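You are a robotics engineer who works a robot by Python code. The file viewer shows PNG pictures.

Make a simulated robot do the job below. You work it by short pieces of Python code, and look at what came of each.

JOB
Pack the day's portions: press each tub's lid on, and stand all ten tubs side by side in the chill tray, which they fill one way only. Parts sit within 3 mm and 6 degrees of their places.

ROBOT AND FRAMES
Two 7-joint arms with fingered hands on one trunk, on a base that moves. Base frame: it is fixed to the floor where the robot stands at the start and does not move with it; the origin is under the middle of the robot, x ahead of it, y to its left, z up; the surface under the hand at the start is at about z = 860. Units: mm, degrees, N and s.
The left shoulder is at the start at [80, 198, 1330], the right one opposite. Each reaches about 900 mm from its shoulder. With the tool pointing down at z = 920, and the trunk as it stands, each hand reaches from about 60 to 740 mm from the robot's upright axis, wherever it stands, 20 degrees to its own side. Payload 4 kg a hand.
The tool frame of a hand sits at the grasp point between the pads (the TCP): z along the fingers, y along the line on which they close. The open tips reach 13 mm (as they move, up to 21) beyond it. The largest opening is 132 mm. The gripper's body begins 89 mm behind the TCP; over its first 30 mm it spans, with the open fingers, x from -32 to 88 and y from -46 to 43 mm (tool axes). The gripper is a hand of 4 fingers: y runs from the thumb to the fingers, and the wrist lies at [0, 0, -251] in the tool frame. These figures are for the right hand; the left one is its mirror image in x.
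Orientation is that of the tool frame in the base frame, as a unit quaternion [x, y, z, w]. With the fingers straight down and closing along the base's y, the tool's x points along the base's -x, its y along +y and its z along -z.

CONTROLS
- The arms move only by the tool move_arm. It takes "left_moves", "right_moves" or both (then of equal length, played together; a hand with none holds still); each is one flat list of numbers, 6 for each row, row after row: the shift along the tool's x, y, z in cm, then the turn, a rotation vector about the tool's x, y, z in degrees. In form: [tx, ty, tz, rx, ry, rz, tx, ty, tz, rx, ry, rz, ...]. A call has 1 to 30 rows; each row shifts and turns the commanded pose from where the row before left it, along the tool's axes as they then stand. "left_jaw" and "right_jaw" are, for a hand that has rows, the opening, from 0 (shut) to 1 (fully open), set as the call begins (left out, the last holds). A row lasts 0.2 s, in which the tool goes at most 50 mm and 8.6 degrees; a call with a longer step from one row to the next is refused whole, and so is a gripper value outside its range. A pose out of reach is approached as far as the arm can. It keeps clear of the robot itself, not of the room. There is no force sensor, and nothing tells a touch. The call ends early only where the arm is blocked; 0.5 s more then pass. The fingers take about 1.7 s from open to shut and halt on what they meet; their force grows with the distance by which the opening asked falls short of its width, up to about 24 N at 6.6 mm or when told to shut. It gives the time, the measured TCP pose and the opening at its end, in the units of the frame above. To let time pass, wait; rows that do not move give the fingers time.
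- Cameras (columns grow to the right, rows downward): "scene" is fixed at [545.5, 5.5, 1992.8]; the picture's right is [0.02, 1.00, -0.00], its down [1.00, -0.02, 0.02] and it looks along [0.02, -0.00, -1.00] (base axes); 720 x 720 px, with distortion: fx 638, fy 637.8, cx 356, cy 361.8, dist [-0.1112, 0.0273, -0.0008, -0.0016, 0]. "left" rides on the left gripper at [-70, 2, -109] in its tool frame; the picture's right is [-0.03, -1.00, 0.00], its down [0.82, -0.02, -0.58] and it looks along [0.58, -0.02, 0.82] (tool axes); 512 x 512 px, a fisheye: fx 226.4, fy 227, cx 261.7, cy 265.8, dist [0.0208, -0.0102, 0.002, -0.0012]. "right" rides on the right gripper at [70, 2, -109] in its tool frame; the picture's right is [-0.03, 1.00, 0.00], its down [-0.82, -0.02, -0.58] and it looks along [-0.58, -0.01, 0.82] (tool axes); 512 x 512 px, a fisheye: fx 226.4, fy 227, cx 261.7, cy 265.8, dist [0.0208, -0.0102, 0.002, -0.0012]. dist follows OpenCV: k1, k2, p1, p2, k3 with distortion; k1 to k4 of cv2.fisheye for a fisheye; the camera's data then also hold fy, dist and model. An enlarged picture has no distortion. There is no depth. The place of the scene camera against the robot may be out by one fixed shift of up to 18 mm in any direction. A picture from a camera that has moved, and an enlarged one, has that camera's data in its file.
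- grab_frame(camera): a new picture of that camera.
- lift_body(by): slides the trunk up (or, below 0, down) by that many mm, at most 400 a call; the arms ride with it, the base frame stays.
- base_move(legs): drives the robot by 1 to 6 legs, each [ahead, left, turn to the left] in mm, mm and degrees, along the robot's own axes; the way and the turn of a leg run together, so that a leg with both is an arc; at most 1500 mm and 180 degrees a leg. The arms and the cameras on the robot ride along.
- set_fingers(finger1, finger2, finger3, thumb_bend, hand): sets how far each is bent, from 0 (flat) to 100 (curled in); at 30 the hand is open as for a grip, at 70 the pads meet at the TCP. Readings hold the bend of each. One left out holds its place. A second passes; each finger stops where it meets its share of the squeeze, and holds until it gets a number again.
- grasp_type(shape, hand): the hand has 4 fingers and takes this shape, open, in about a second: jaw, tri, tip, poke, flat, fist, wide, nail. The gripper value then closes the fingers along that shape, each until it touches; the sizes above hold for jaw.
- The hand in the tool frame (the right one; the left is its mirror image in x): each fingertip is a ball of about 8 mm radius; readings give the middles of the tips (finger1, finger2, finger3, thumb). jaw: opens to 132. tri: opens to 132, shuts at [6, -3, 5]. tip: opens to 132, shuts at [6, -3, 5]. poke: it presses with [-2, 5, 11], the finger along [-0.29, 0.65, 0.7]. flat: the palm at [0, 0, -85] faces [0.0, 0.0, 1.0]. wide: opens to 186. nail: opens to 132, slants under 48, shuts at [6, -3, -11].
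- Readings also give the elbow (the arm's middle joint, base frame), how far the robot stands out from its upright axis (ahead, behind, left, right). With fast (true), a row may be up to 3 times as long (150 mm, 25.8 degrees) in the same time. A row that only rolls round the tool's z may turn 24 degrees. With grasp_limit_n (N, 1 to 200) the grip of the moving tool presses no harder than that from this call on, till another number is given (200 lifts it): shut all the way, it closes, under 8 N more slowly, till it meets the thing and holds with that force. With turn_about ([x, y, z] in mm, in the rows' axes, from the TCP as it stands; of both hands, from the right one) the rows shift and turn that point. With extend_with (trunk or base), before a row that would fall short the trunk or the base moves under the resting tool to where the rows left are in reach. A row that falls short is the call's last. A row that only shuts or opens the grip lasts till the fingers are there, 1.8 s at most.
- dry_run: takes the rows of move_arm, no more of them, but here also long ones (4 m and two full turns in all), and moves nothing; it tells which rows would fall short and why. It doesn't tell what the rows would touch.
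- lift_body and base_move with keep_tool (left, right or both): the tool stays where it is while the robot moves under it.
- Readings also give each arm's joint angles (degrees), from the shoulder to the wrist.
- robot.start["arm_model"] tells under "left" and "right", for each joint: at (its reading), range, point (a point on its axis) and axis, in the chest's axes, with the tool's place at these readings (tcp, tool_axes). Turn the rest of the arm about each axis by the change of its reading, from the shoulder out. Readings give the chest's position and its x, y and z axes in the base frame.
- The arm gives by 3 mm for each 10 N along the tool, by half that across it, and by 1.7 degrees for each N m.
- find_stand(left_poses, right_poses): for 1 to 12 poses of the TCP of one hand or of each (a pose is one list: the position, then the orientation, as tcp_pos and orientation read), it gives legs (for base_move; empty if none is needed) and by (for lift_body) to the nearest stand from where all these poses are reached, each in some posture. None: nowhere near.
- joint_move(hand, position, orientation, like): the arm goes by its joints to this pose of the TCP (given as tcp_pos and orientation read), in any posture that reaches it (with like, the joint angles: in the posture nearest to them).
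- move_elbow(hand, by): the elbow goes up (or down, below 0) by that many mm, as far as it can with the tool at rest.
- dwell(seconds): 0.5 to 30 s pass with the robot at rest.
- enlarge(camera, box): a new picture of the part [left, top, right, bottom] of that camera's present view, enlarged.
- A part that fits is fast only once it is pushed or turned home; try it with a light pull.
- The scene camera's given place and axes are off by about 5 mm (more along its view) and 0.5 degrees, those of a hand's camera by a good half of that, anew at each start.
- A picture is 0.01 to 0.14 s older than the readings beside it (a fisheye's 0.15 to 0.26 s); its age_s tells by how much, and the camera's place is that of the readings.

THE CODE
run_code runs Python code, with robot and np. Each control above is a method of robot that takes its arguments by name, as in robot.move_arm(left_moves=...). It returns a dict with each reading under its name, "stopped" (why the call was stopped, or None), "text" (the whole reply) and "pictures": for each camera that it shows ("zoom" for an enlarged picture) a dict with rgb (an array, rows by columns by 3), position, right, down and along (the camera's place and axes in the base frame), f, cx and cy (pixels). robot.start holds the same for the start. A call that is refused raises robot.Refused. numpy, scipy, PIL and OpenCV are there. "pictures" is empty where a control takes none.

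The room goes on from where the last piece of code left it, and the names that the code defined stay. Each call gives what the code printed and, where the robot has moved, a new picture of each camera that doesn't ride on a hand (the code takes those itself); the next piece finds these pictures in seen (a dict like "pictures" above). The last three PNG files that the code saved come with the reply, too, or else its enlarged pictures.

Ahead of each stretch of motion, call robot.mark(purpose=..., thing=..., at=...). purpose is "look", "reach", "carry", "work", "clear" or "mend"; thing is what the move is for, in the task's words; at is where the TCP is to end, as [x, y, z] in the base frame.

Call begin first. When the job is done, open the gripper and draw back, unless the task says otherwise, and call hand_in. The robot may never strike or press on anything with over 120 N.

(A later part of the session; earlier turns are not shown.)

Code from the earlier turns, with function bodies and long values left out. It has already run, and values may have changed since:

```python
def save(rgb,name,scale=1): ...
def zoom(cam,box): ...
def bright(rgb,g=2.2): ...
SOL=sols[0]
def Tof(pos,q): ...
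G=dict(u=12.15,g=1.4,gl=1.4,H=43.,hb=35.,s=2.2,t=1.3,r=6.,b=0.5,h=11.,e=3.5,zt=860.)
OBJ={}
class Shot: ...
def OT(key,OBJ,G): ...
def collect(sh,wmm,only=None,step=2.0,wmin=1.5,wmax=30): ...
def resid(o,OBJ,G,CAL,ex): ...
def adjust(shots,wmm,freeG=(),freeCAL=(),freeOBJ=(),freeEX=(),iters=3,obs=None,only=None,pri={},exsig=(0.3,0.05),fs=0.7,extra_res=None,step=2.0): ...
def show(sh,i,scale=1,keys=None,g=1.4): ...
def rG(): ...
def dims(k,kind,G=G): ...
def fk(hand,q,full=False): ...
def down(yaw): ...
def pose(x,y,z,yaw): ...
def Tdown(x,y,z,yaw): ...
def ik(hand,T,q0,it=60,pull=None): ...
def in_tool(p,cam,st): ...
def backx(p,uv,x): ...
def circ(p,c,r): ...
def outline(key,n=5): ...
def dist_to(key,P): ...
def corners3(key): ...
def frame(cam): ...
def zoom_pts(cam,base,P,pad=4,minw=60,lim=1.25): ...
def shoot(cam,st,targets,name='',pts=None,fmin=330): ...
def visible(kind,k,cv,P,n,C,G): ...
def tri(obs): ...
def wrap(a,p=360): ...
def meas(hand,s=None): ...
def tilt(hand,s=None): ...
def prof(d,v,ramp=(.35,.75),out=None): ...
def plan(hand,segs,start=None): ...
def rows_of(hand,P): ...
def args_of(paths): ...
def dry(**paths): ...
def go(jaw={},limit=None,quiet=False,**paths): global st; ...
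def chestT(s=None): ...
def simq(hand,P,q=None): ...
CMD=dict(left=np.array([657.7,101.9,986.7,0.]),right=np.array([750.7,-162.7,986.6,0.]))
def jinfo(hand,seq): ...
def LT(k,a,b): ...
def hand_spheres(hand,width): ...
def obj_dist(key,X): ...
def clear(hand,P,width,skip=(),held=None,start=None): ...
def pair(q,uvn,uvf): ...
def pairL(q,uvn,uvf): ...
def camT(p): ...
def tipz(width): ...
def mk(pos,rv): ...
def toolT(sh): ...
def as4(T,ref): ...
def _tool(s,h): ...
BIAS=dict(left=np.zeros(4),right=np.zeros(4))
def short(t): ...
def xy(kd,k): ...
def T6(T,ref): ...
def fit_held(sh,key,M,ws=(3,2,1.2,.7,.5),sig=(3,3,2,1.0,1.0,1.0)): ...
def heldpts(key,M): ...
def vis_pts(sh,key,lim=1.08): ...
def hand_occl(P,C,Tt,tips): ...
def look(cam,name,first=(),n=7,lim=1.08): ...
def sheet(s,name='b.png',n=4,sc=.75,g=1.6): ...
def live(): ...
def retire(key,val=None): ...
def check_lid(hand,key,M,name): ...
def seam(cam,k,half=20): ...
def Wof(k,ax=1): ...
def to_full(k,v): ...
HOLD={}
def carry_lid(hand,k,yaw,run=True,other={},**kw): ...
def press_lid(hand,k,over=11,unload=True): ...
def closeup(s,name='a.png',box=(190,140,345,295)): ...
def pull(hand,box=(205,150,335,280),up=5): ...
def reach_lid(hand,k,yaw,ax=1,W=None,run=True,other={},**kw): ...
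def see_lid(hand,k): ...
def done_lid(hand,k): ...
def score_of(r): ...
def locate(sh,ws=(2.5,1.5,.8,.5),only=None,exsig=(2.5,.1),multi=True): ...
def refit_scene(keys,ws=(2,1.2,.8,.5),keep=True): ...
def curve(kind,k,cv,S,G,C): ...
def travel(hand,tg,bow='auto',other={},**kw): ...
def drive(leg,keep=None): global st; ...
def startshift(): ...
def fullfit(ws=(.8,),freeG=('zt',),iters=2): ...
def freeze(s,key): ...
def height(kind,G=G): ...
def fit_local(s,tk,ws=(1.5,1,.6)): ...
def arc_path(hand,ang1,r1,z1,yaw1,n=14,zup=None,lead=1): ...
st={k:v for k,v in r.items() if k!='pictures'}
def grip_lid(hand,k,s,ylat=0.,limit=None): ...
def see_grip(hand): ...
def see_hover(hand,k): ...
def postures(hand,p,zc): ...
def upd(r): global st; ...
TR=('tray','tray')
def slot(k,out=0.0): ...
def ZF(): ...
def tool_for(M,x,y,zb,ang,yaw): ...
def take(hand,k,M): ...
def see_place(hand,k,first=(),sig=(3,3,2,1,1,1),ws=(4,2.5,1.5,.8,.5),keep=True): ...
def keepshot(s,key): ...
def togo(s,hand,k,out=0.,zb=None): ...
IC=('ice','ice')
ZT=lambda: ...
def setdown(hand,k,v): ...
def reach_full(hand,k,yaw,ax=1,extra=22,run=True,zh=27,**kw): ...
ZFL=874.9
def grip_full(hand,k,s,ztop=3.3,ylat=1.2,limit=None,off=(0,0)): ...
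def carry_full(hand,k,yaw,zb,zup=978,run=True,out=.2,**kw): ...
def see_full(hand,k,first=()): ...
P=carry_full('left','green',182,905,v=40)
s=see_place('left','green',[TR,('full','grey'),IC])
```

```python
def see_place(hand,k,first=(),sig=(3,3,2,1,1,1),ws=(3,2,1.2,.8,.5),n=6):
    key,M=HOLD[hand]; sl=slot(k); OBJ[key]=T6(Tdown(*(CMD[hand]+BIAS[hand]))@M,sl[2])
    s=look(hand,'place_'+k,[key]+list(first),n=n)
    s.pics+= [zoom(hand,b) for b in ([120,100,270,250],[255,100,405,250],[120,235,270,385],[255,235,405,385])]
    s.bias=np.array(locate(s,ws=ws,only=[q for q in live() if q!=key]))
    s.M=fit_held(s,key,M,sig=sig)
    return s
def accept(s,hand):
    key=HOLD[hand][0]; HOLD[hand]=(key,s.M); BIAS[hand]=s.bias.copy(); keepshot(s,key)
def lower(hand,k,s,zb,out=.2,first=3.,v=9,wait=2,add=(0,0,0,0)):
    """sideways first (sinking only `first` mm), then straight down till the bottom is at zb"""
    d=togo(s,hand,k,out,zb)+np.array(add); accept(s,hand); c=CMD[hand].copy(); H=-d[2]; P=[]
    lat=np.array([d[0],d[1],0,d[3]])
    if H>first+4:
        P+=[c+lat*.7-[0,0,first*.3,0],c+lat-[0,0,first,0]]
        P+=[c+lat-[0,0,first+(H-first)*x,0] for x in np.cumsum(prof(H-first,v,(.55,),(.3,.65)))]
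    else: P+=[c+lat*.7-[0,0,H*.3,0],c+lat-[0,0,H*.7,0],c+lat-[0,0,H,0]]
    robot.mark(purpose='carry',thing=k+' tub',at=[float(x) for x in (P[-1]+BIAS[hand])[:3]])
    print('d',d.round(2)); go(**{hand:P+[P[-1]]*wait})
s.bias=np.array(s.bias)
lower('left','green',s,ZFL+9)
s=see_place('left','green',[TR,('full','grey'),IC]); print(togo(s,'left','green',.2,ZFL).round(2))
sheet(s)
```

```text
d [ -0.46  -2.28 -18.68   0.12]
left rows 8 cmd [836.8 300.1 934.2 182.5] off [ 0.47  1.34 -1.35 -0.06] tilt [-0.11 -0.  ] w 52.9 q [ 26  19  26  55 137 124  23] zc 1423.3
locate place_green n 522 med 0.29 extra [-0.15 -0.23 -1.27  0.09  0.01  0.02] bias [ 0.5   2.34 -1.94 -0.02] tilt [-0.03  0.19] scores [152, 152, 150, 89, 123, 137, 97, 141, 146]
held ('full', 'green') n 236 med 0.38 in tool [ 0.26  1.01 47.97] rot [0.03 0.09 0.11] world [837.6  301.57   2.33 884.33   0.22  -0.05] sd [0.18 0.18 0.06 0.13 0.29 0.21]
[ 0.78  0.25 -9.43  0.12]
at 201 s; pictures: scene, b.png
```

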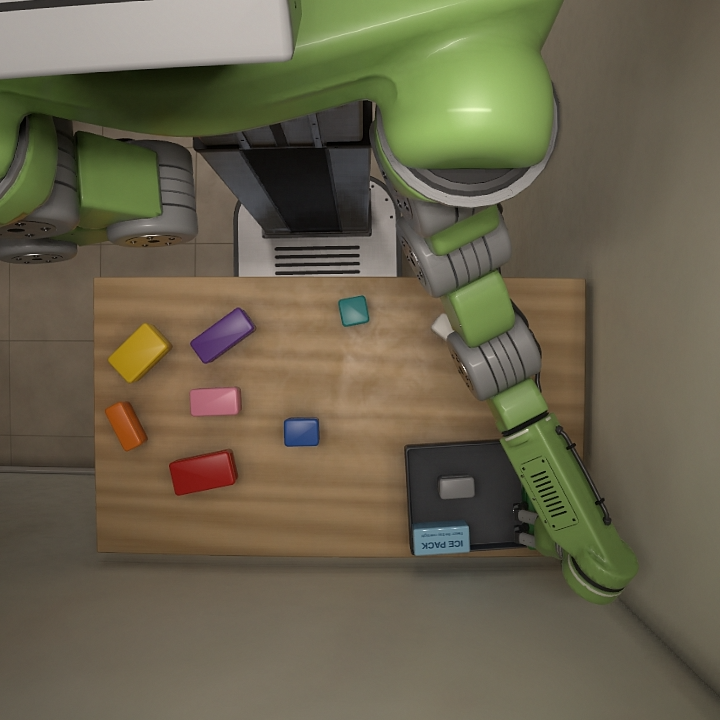

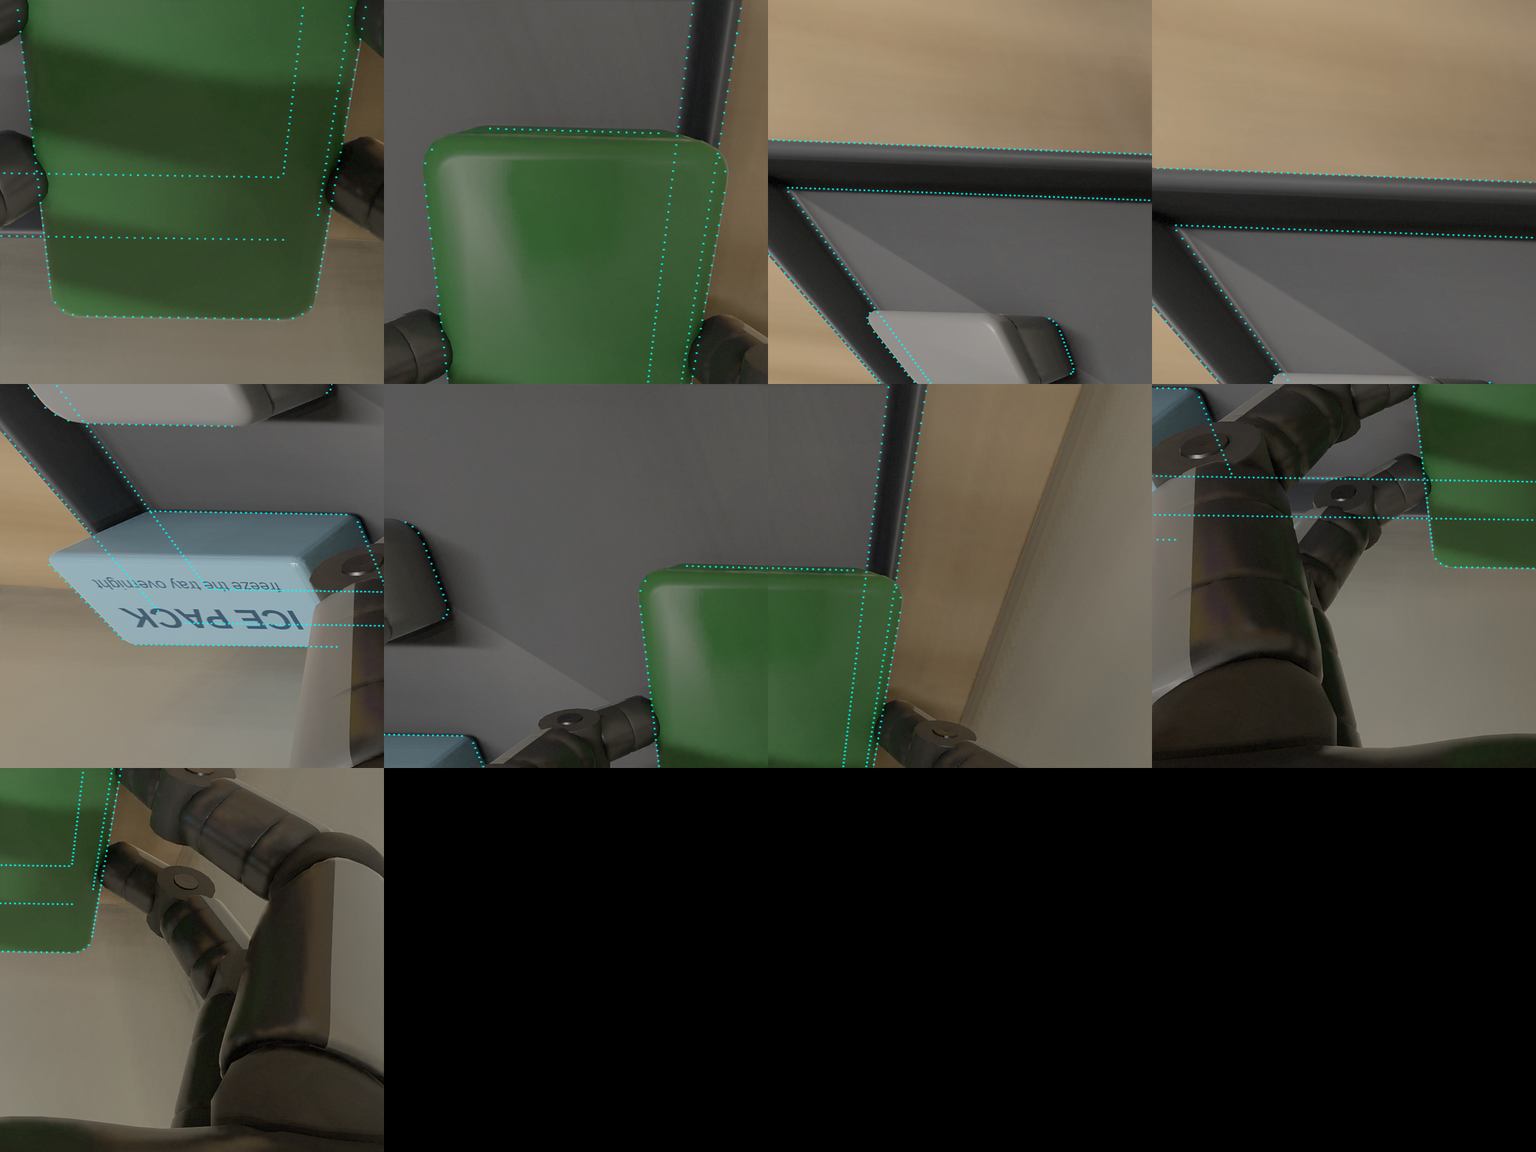

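```python
lower('left','green',s,ZFL-1.3,first=6,wait=1)
s=see_place('left','green',[TR,('full','grey'),IC]); print(togo(s,'left','green',.2,ZFL).round(2))
def placed(s,hand,k):
    key=HOLD[hand][0]; W=toolT(s)@s.M; v=T6(W,slot(k)[2]); accept(s,hand); setdown(hand,k,v); print(k,'placed',v.round(2),'vs slot',(v[:3]-slot(k)).round(2))
closeup(s,box=(150,110,380,340))
```

```text
d [  0.78   0.25 -10.73   0.12]
left rows 5 cmd [837.6 300.3 923.5 182.6] off [ 1.7   1.08 -0.91  0.16] tilt [-0.12  0.11] w 52.9 q [ 26  20  24  55 138 121  25] zc 1423.3
locate place_green n 536 med 0.23 extra [-1.32  0.36  0.01 -0.02  0.02  0.07] bias [ 0.14  1.46 -0.61  0.37] tilt [-0.18  0.11] scores [157, 159, 128, 96, 136, 144, 97, 175, 157]
held ('full', 'green') n 247 med 0.42 in tool [-0.18  1.09 47.74] rot [0.02 0.39 0.21] world [837.47 300.77   2.75 875.16   0.14  -0.21] sd [0.12 0.18 0.06 0.11 0.29 0.16]
[ 0.97  1.02 -0.26 -0.3 ]
at 202 s; pictures: scene, a.png
```

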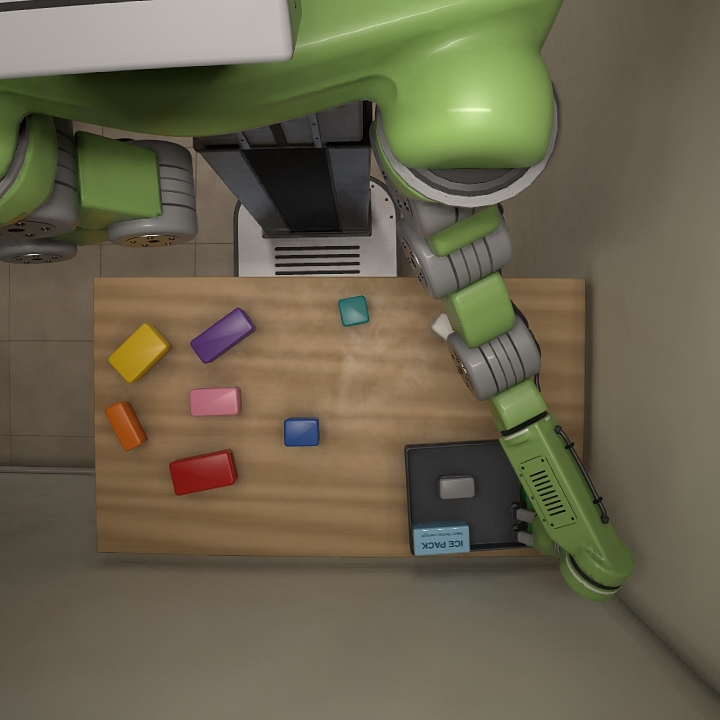

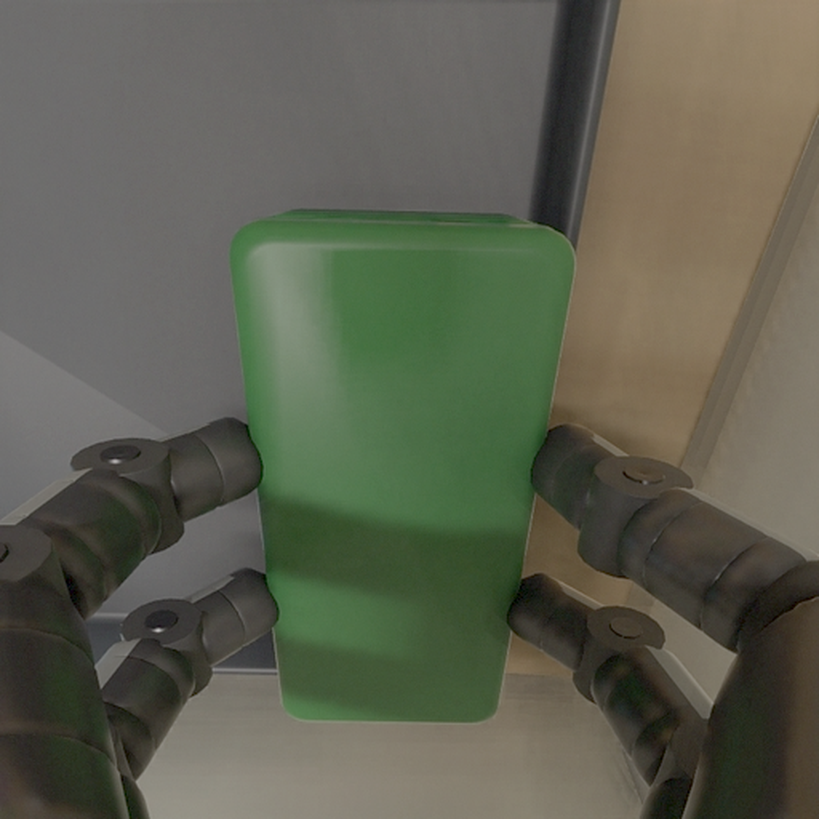

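```python
accept(s,'left'); c=CMD['left'].copy(); d=np.array([1.2,1.2,0.7,-0.3])
robot.mark(purpose='carry',thing='green tub',at=[float(x) for x in (c+d+BIAS['left'])[:3]])
go(left=[c+d,c+d,c+d])
s=see_place('left','green',[TR,('full','grey'),IC]); print(togo(s,'left','green',.2,ZFL).round(2))
sheet(s)
```

```text
left rows 3 cmd [838.8 301.5 924.2 182.3] off [ 2.4   0.58 -2.41  0.12] tilt [-0.11 -0.  ] w 52.9 q [ 26  20  24  54 138 121  25] zc 1423.2
locate place_green n 611 med 0.37 extra [-1.3   0.93 -0.59  0.08 -0.03 -0.03] bias [ 0.23  1.9  -1.66  0.12] tilt [-0.06  0.13] scores [178, 179, 115, 100, 149, 114, 124, 163, 167]
held ('full', 'green') n 247 med 0.46 in tool [-0.19  1.07 47.72] rot [0.02 0.4  0.2 ] world [838.85 302.45   2.21 874.83   0.17  -0.34] sd [0.12 0.18 0.06 0.12 0.3  0.16]
[-0.36 -0.65  0.07  0.25]
at 203 s; pictures: scene, b.png
```

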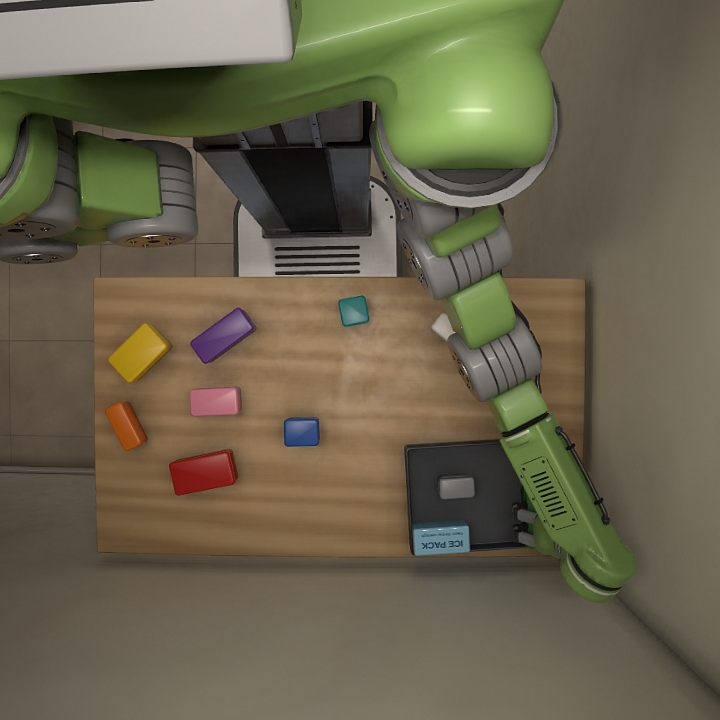

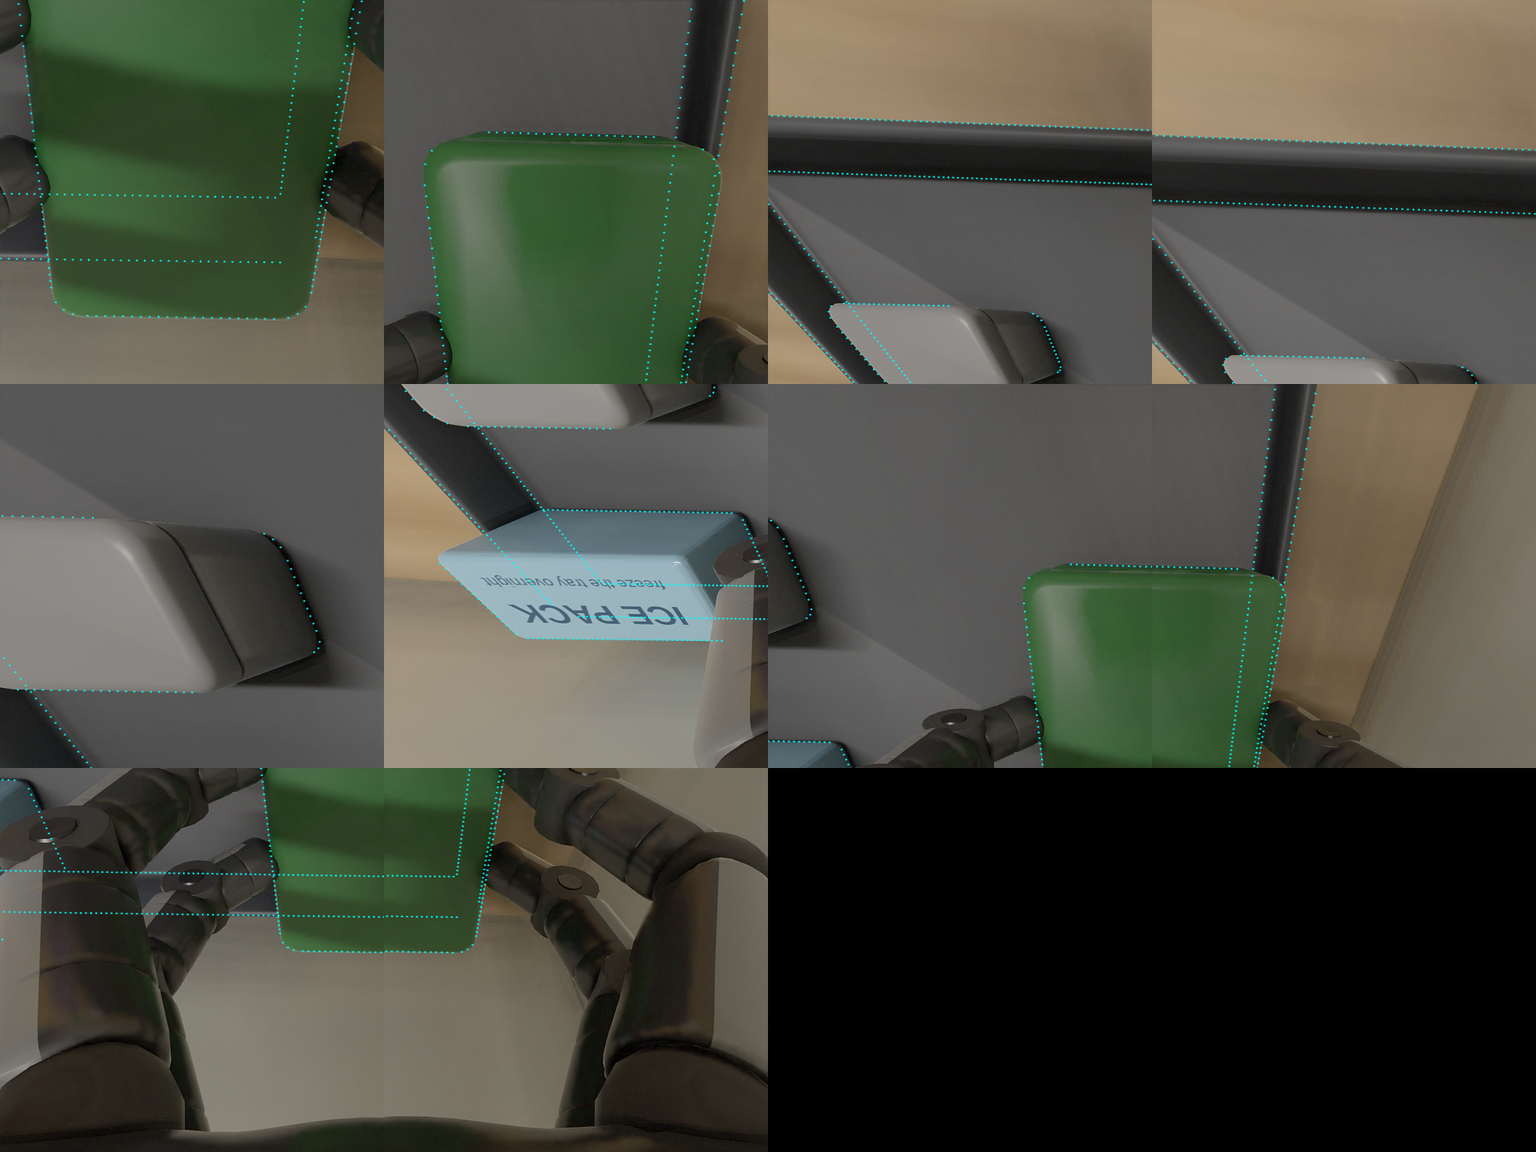

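```python
placed(s,'left','green')
BIAS['left']=np.array([1.5,0.5,-1.0,0.2])
P,W=reach_full('left','red',191,ax=0,extra=21,zup=952,lead=1,run=False)
print(clear('left',P[:4],W,skip=[('full','green')]))
```

```text
green placed [838.85 302.45   2.21 874.83   0.17  -0.34] vs slot [ 0.68  0.92 -0.25]
W 127.7 rows 22 every row is in reach {'green_full': 13.6, 'grey_full': 19.5, 'red_full': 21.1, 'ice_ice': 22.9}
at grip {'red_full': 10.0, 'orange_full': 47.2, 'pink_full': 60.6, 'blue_full': 71.2}
{'leftwall': 16.7, 'grey_full': 22.1, 'ice_ice': 24.9, 'tray_tray': 34.9}
at 203 s; pictures: scene
```

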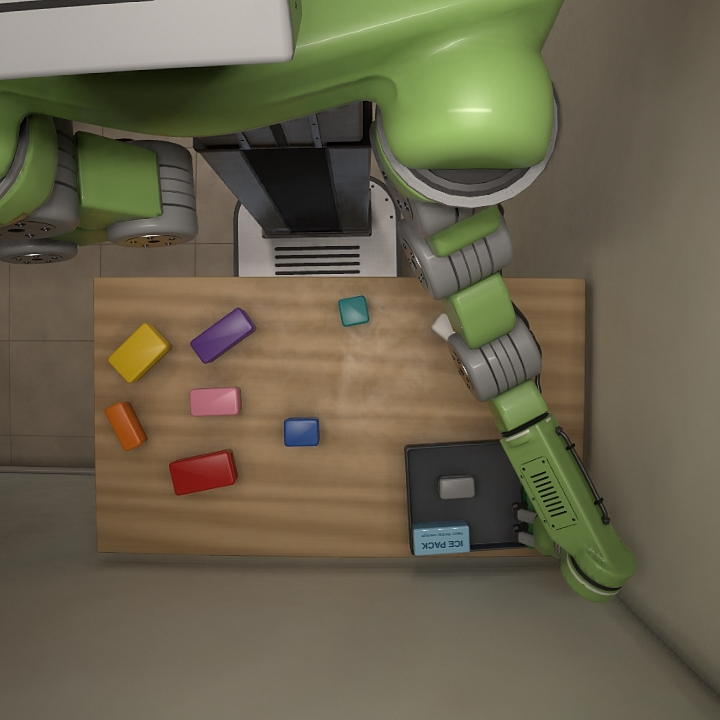

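```python
P,W=reach_full('left','red',191,ax=0,extra=21,zup=952,lead=1)
s=see_full('left','red'); print(s.ok); sheet(s)
def scene_tray(g=1.6,name='a.png',box=(395,410,575,590)):
    z=zoom('scene',list(box)); sh=Shot('scene',[z],live(),st,'sc_tray'); save(show(sh,0,1.4,g=g),name); return sh
sh=scene_tray()
```

```text
W 127.7 rows 22 every row is in reach {'green_full': 13.6, 'grey_full': 19.5, 'red_full': 21.1, 'ice_ice': 22.9}
at grip {'red_full': 10.0, 'orange_full': 47.2, 'pink_full': 60.6, 'blue_full': 71.2}
left rows 22 cmd [ 761.5 -280.3  931.2  190.8] off [ 4.    1.86 -0.67  0.22] tilt [0. 0.] w 127.3 q [-43  28  12  60 137 123 101] zc 1422.1
locate at_red n 788 med 0.32 extra [-1.48 -0.71 -0.85  0.04 -0.01  0.07] bias [ 2.    0.68 -1.16  0.25] tilt [0.03 0.07] scores [207, 207, 201, 205, 208, 200, 184, 199, 163]
local ('full', 'red') [-0.05  0.16 -0.06] n 148 med 0.42
True
at 210 s; pictures: scene, b.png, a.png
```

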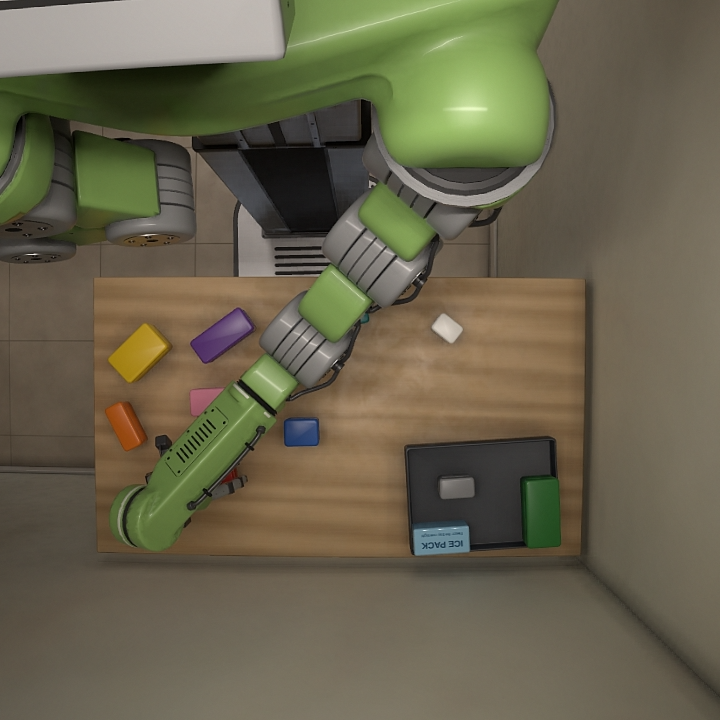

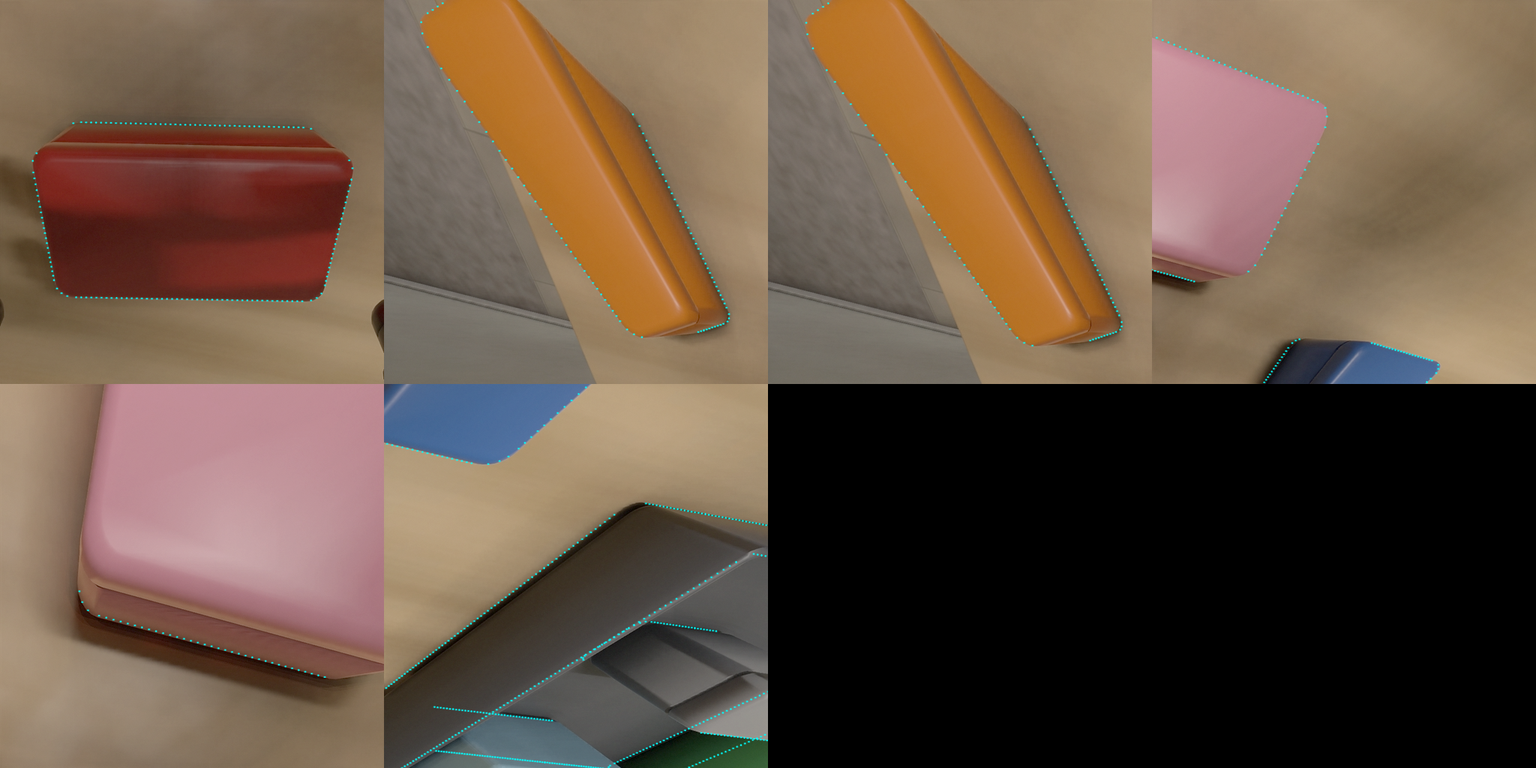

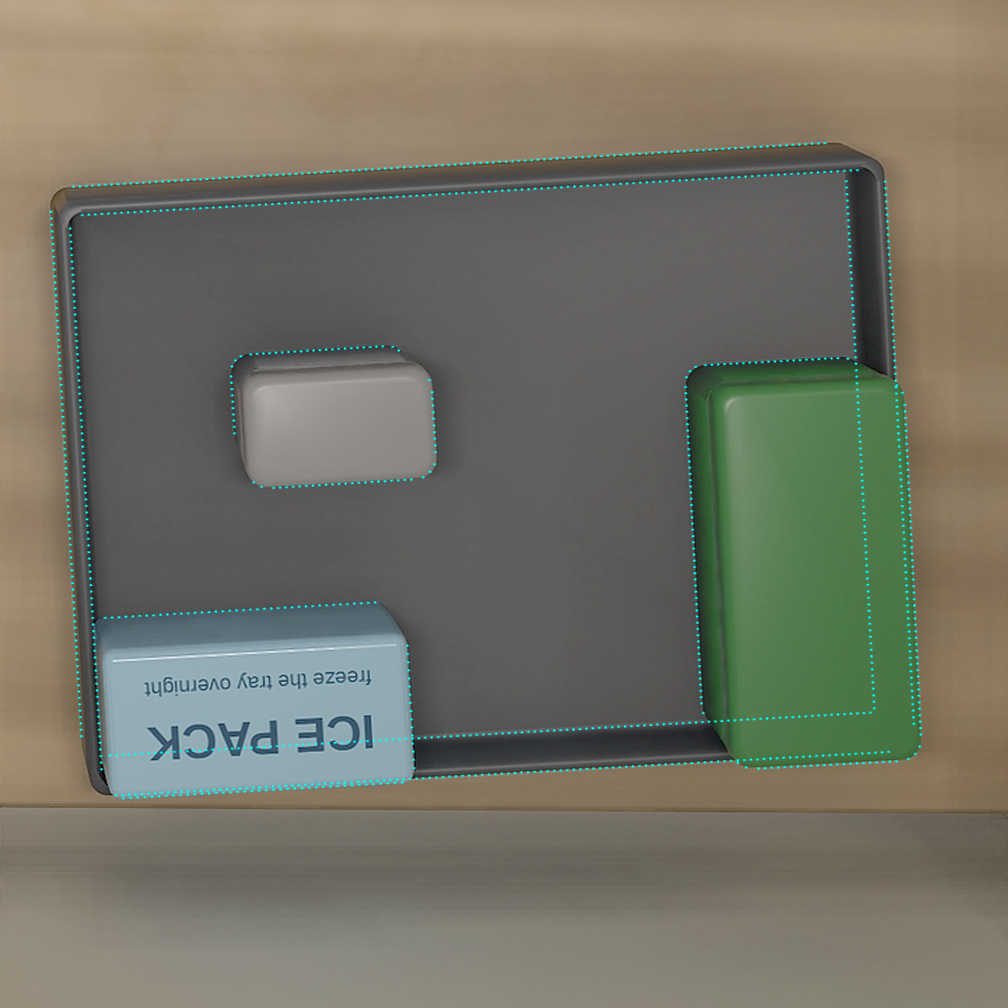

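```python
def scene_check(keys,apply=False):
    base=frame('scene'); out={}
    for key in keys:
        z=zoom_pts('scene',base,corners3(key),minw=120); sh=Shot('scene',[z],live(),st,'sc_'+key[1]); v0=OBJ[key].copy()
        for w in (2,1.2,.8,.5): r=adjust([sh],w,freeOBJ=[key],only=[key],iters=2,pri={key:(v0,[3,3,3,1e-3,1e-3,1e-3][:len(v0)])})
        v=OBJ[key].copy(); out[key]=v
        print(key[1],'change',(v-v0)[:3].round(2),('vs slot '+str((v[:3]-slot(key[1])).round(2))) if key[1] in SOL and len(v)>3 else '','n',r['n'],'med',round(r['med'],2))
        if not apply: OBJ[key][:]=v0
    return out
scene_check([('full','grey'),('full','green'),TR,IC])
M=grip_full('left','red',s,ztop=1.2)
P=carry_full('left','red',182,928,run=False,v=42,out=.5); print(P[-6:].round(1))
s=look('left','grip',[('full','red')],n=1); closeup(s,box=(130,120,400,390))
```

```text
grey change [-0.37  0.17  0.02] vs slot [ 0.29 -0.17  0.22] n 75 med 0.23
green change [-0.36 -0.13  0.05] vs slot [ 0.32  0.78 -0.19] n 159 med 0.33
tray change [-0.   -0.08 -0.02]  n 555 med 0.2
ice change [ 0.14  0.08 -0.02]  n 96 med 0.18
left rows 2 cmd [ 760.7 -279.1  905.5  190.7] off [ 4.17  1.59 -0.03  0.33] tilt [0. 0.] w 101.6 q [-43  29   9  58 141 117 105] zc 1422.0
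[[-18.2, 58.6, 5.1], [18.2, 57.9, 7.0], [18.2, -58.1, 4.5], [-18.9, -57.6, 5.6]]
rows 21 every row is in reach {'green_full': 10.9, 'grey_full': 13.0, 'blue_full': 29.6, 'tray_tray': 33.8}
[[748.9 186.6 978.  183.6]
 [747.9 228.5 978.  182.9]
 [747.1 260.  974.6 182.4]
 [746.7 274.7 974.6 182.2]
 [746.7 274.7 974.6 182.2]
 [746.7 274.7 974.6 182.2]]
at 213 s; pictures: scene, a.png
```

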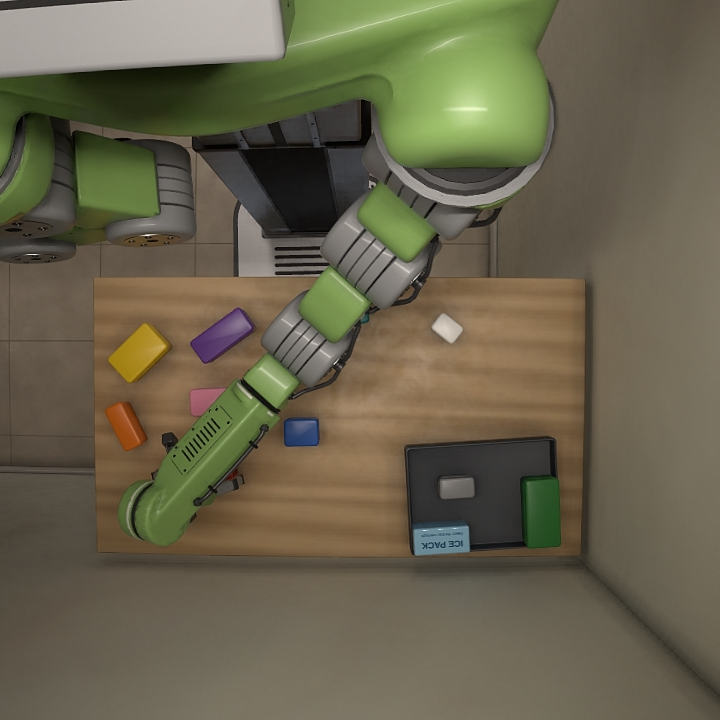

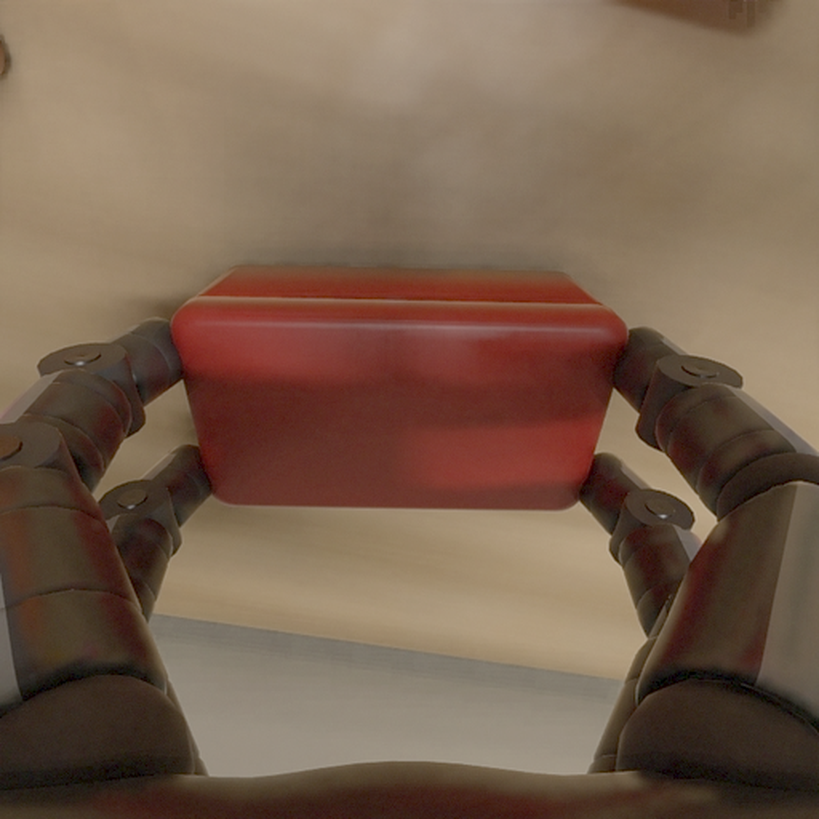

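```python
OBJ[('full','grey')][:2]+=[-.25,.1]; OBJ[('full','green')][:2]+=[-.25,-.1]
BIAS['left']=np.array([0.9,1.8,-1.8,0.15])
P=carry_full('left','red',182,927,v=42,out=.5,zup=980)
s=see_place('left','red',[('full','green'),TR,('full','grey'),IC]); print(togo(s,'left','red',.5,ZFL).round(2))
sheet(s)
```

```text
rows 21 every row is in reach {'green_full': 10.1, 'grey_full': 14.4, 'blue_full': 31.6, 'tray_tray': 33.5}
left rows 21 cmd [747.8 273.6 974.3 182.3] off [ 0.99  1.43 -1.19  0.33] tilt [-0.11 -0.23] w 100.8 q [ 28  -8  50  69 123 144   8] zc 1419.4
locate place_red n 1175 med 0.39 extra [-0.09  0.6  -0.05  0.16 -0.06 -0.08] bias [ 0.35  2.71 -0.53  0.31] tilt [ 0.01 -0.  ] scores [254, 261, 303, 250, 244, 264, 306, 269, 303]
held ('full', 'red') n 433 med 0.39 in tool [ 0.17  0.46 46.13] rot [ 0.75 -0.23 89.86] world [748.35 275.83  92.76 927.63   0.64  -0.3 ] sd [0.16 0.12 0.3  0.11 0.35 0.51]
[  0.52  -1.41 -52.73  -0.3 ]
at 218 s; pictures: scene, b.png
```

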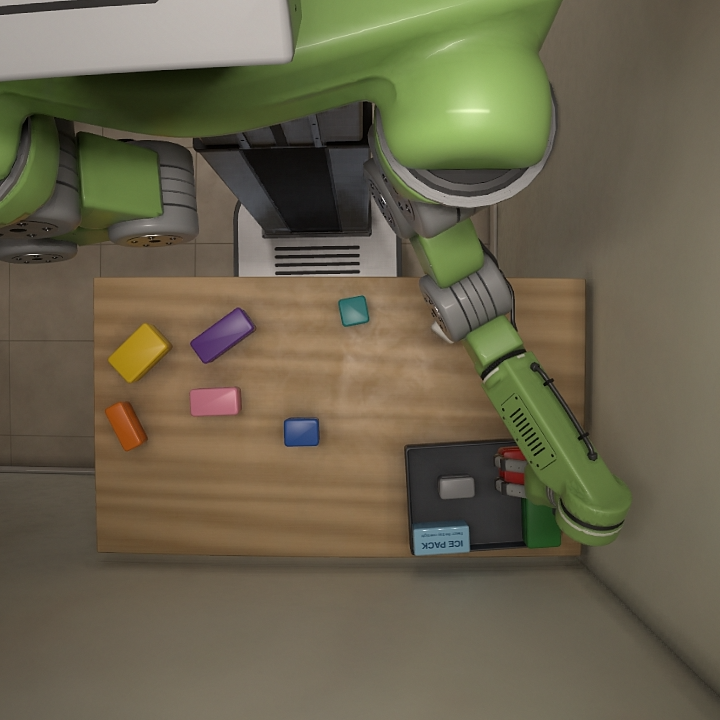

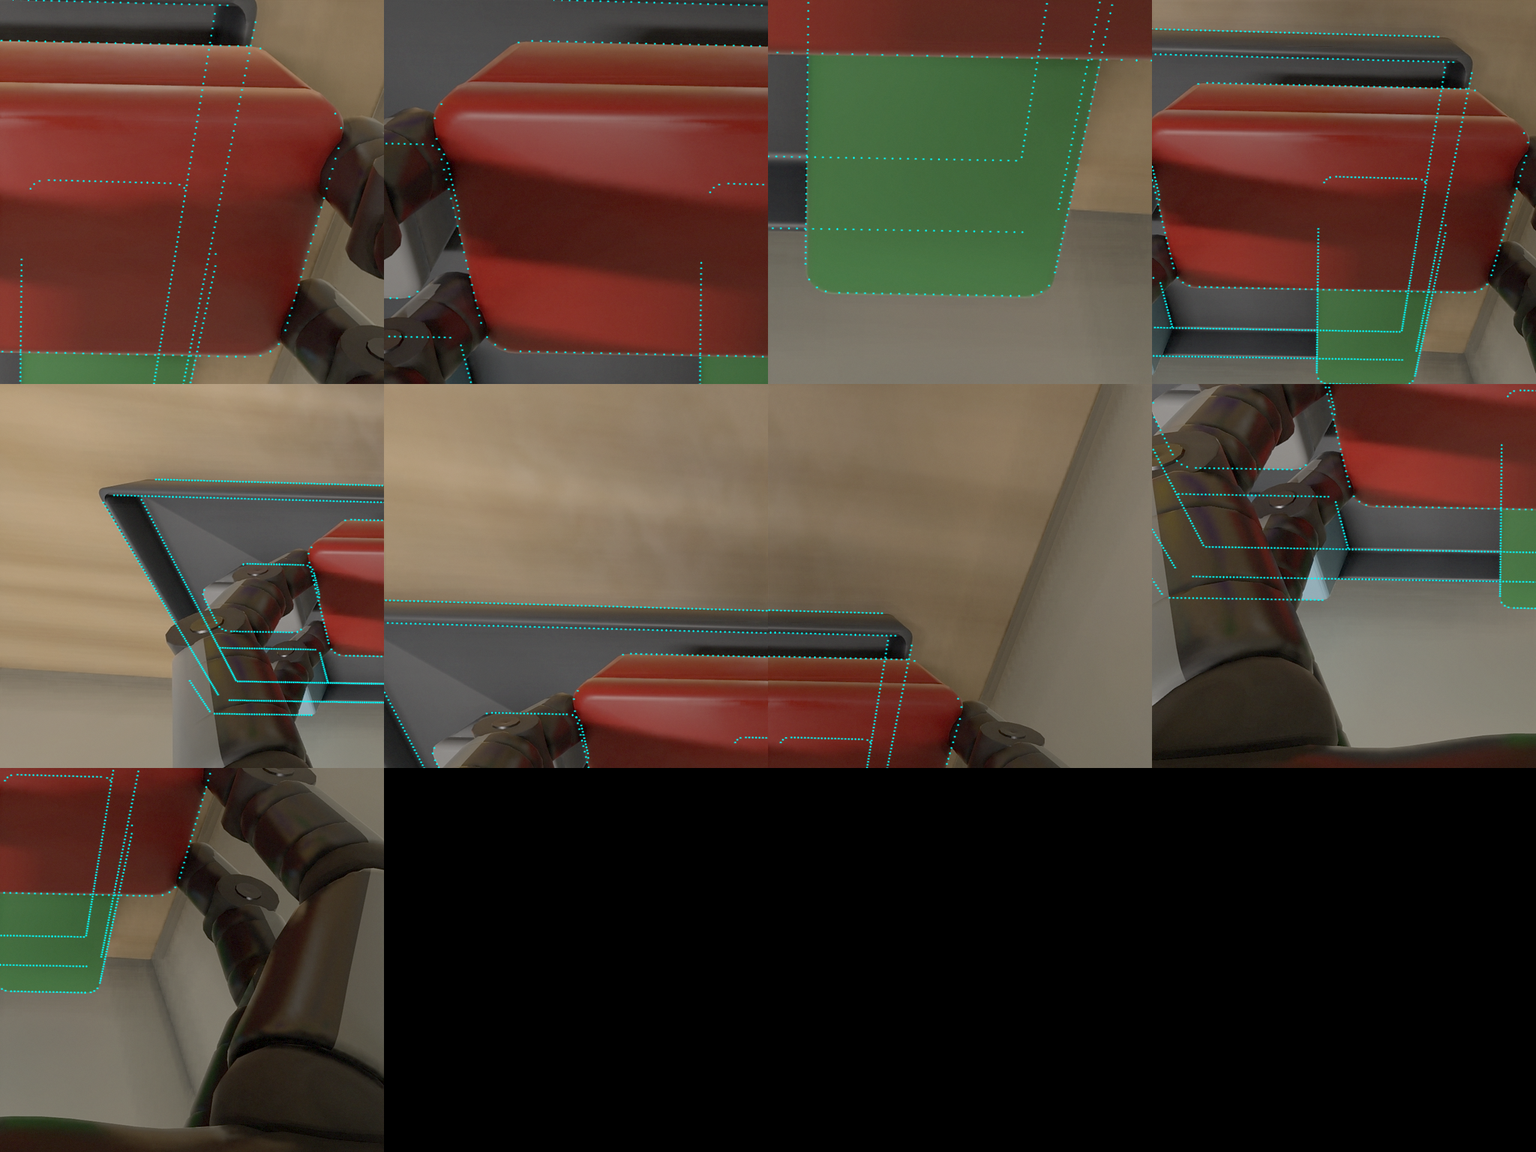

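```python
lower('left','red',s,ZFL+7,out=.4,v=11)
s=see_place('left','red',[('full','green'),TR,('full','grey'),IC]); print(togo(s,'left','red',.5,ZFL).round(2))
sheet(s)
```

```text
d [  0.63  -1.51 -45.73  -0.3 ]
left rows 10 cmd [748.4 272.1 928.6 182. ] off [ 1.77  2.04 -0.65  0.17] tilt [-0.22 -0.23] w 100.8 q [ 28  -5  40  70 131 133  15] zc 1419.4
locate place_red n 825 med 0.31 extra [-0.85  0.45 -0.13  0.02 -0.05  0.08] bias [ 0.84  1.47 -1.82  0.13] tilt [-0.19 -0.11] scores [174, 197, 169, 178, 174, 183, 119, 195, 203]
held ('full', 'red') n 320 med 0.63 in tool [ 0.29  0.52 46.13] rot [ -0.23   0.64 -89.8 ] world [749.43 272.94  91.93 880.6    0.17  -0.35] sd [0.21 0.13 0.35 0.12 0.41 0.59]
[-0.54  1.3  -5.7   0.53]
at 220 s; pictures: scene, b.png
```

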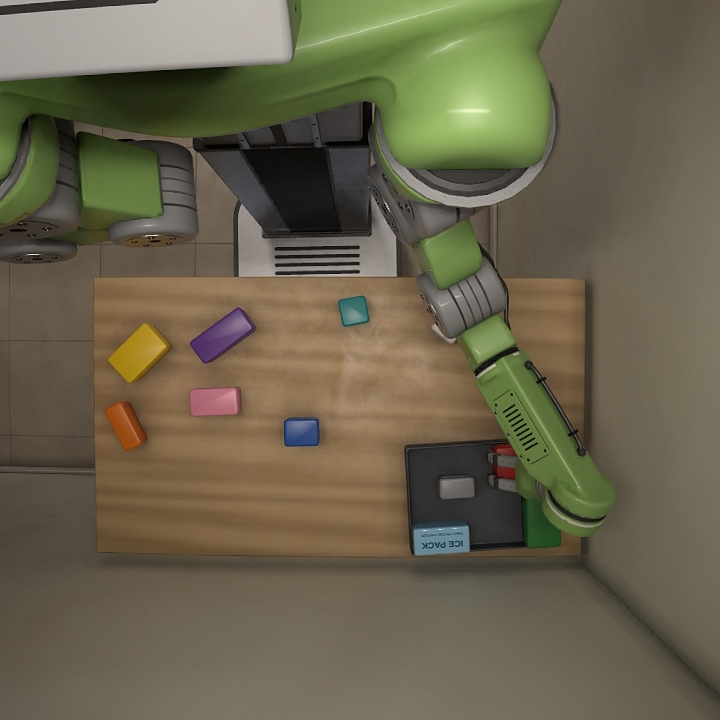

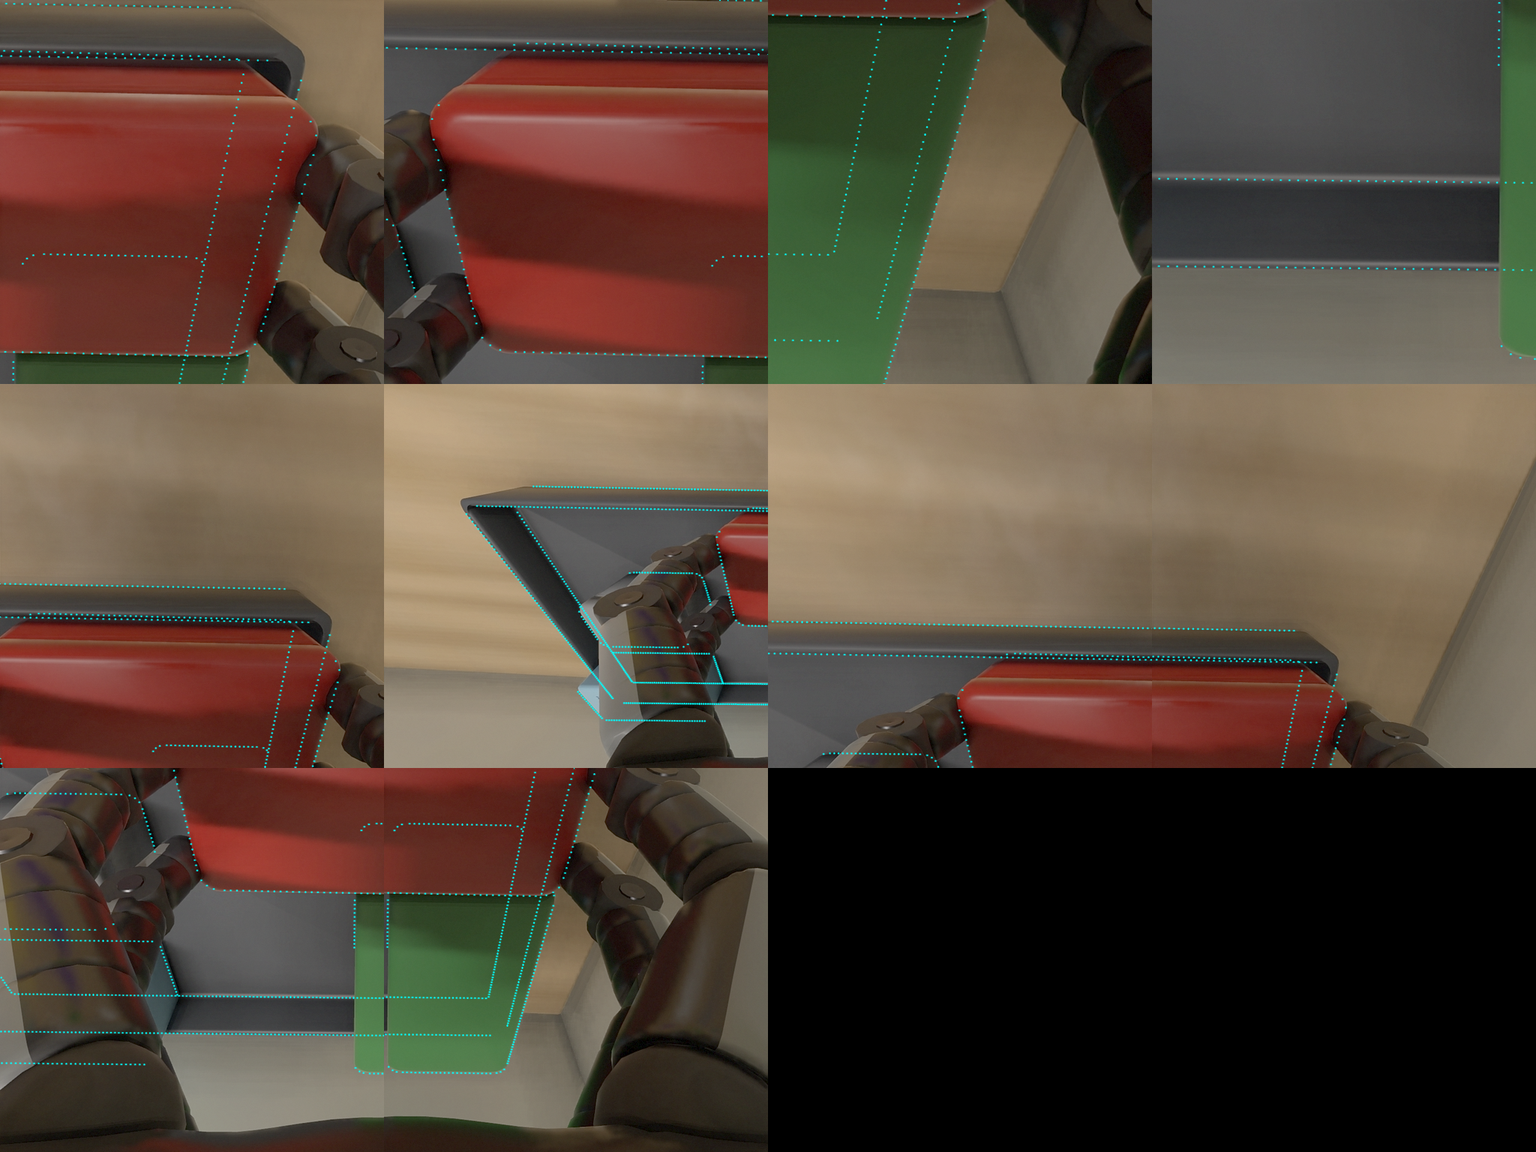

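```python
s.M=HOLD['left'][1]; print(togo(s,'left','red',.5,ZFL).round(2))
lower('left','red',s,ZFL-0.8,out=.5,first=6,wait=2)
s=see_place('left','red',[('full','green'),TR,('full','grey'),IC]); s.M=HOLD['left'][1]; print(togo(s,'left','red',.5,ZFL).round(2))
closeup(s,box=(130,120,400,390))
```

```text
[-0.5   1.38 -5.71  0.19]
d [-0.5   1.38 -6.51  0.19]
left rows 5 cmd [747.9 273.4 922.  182.2] off [ 1.97  0.16 -0.34 -0.01] tilt [-0.22 -0.23] w 100.5 q [ 28  -5  39  70 132 132  16] zc 1419.4
locate place_red n 841 med 0.39 extra [-1.47  0.26  0.78  0.16  0.04 -0.  ] bias [ 0.49  1.23 -1.07 -0.05] tilt [-0.25 -0.05] scores [178, 176, 185, 178, 136, 132, 132, 187, 191]
held ('full', 'red') n 257 med 0.49 in tool [ 0.4   0.51 46.16] rot [ -0.21   0.97 -89.91] world [748.64 274.14  92.05 874.81   0.46  -0.48] sd [0.28 0.17 0.47 0.12 0.54 0.72]
[0.37 0.22 0.05 0.18]
at 221 s; pictures: scene, a.png
```

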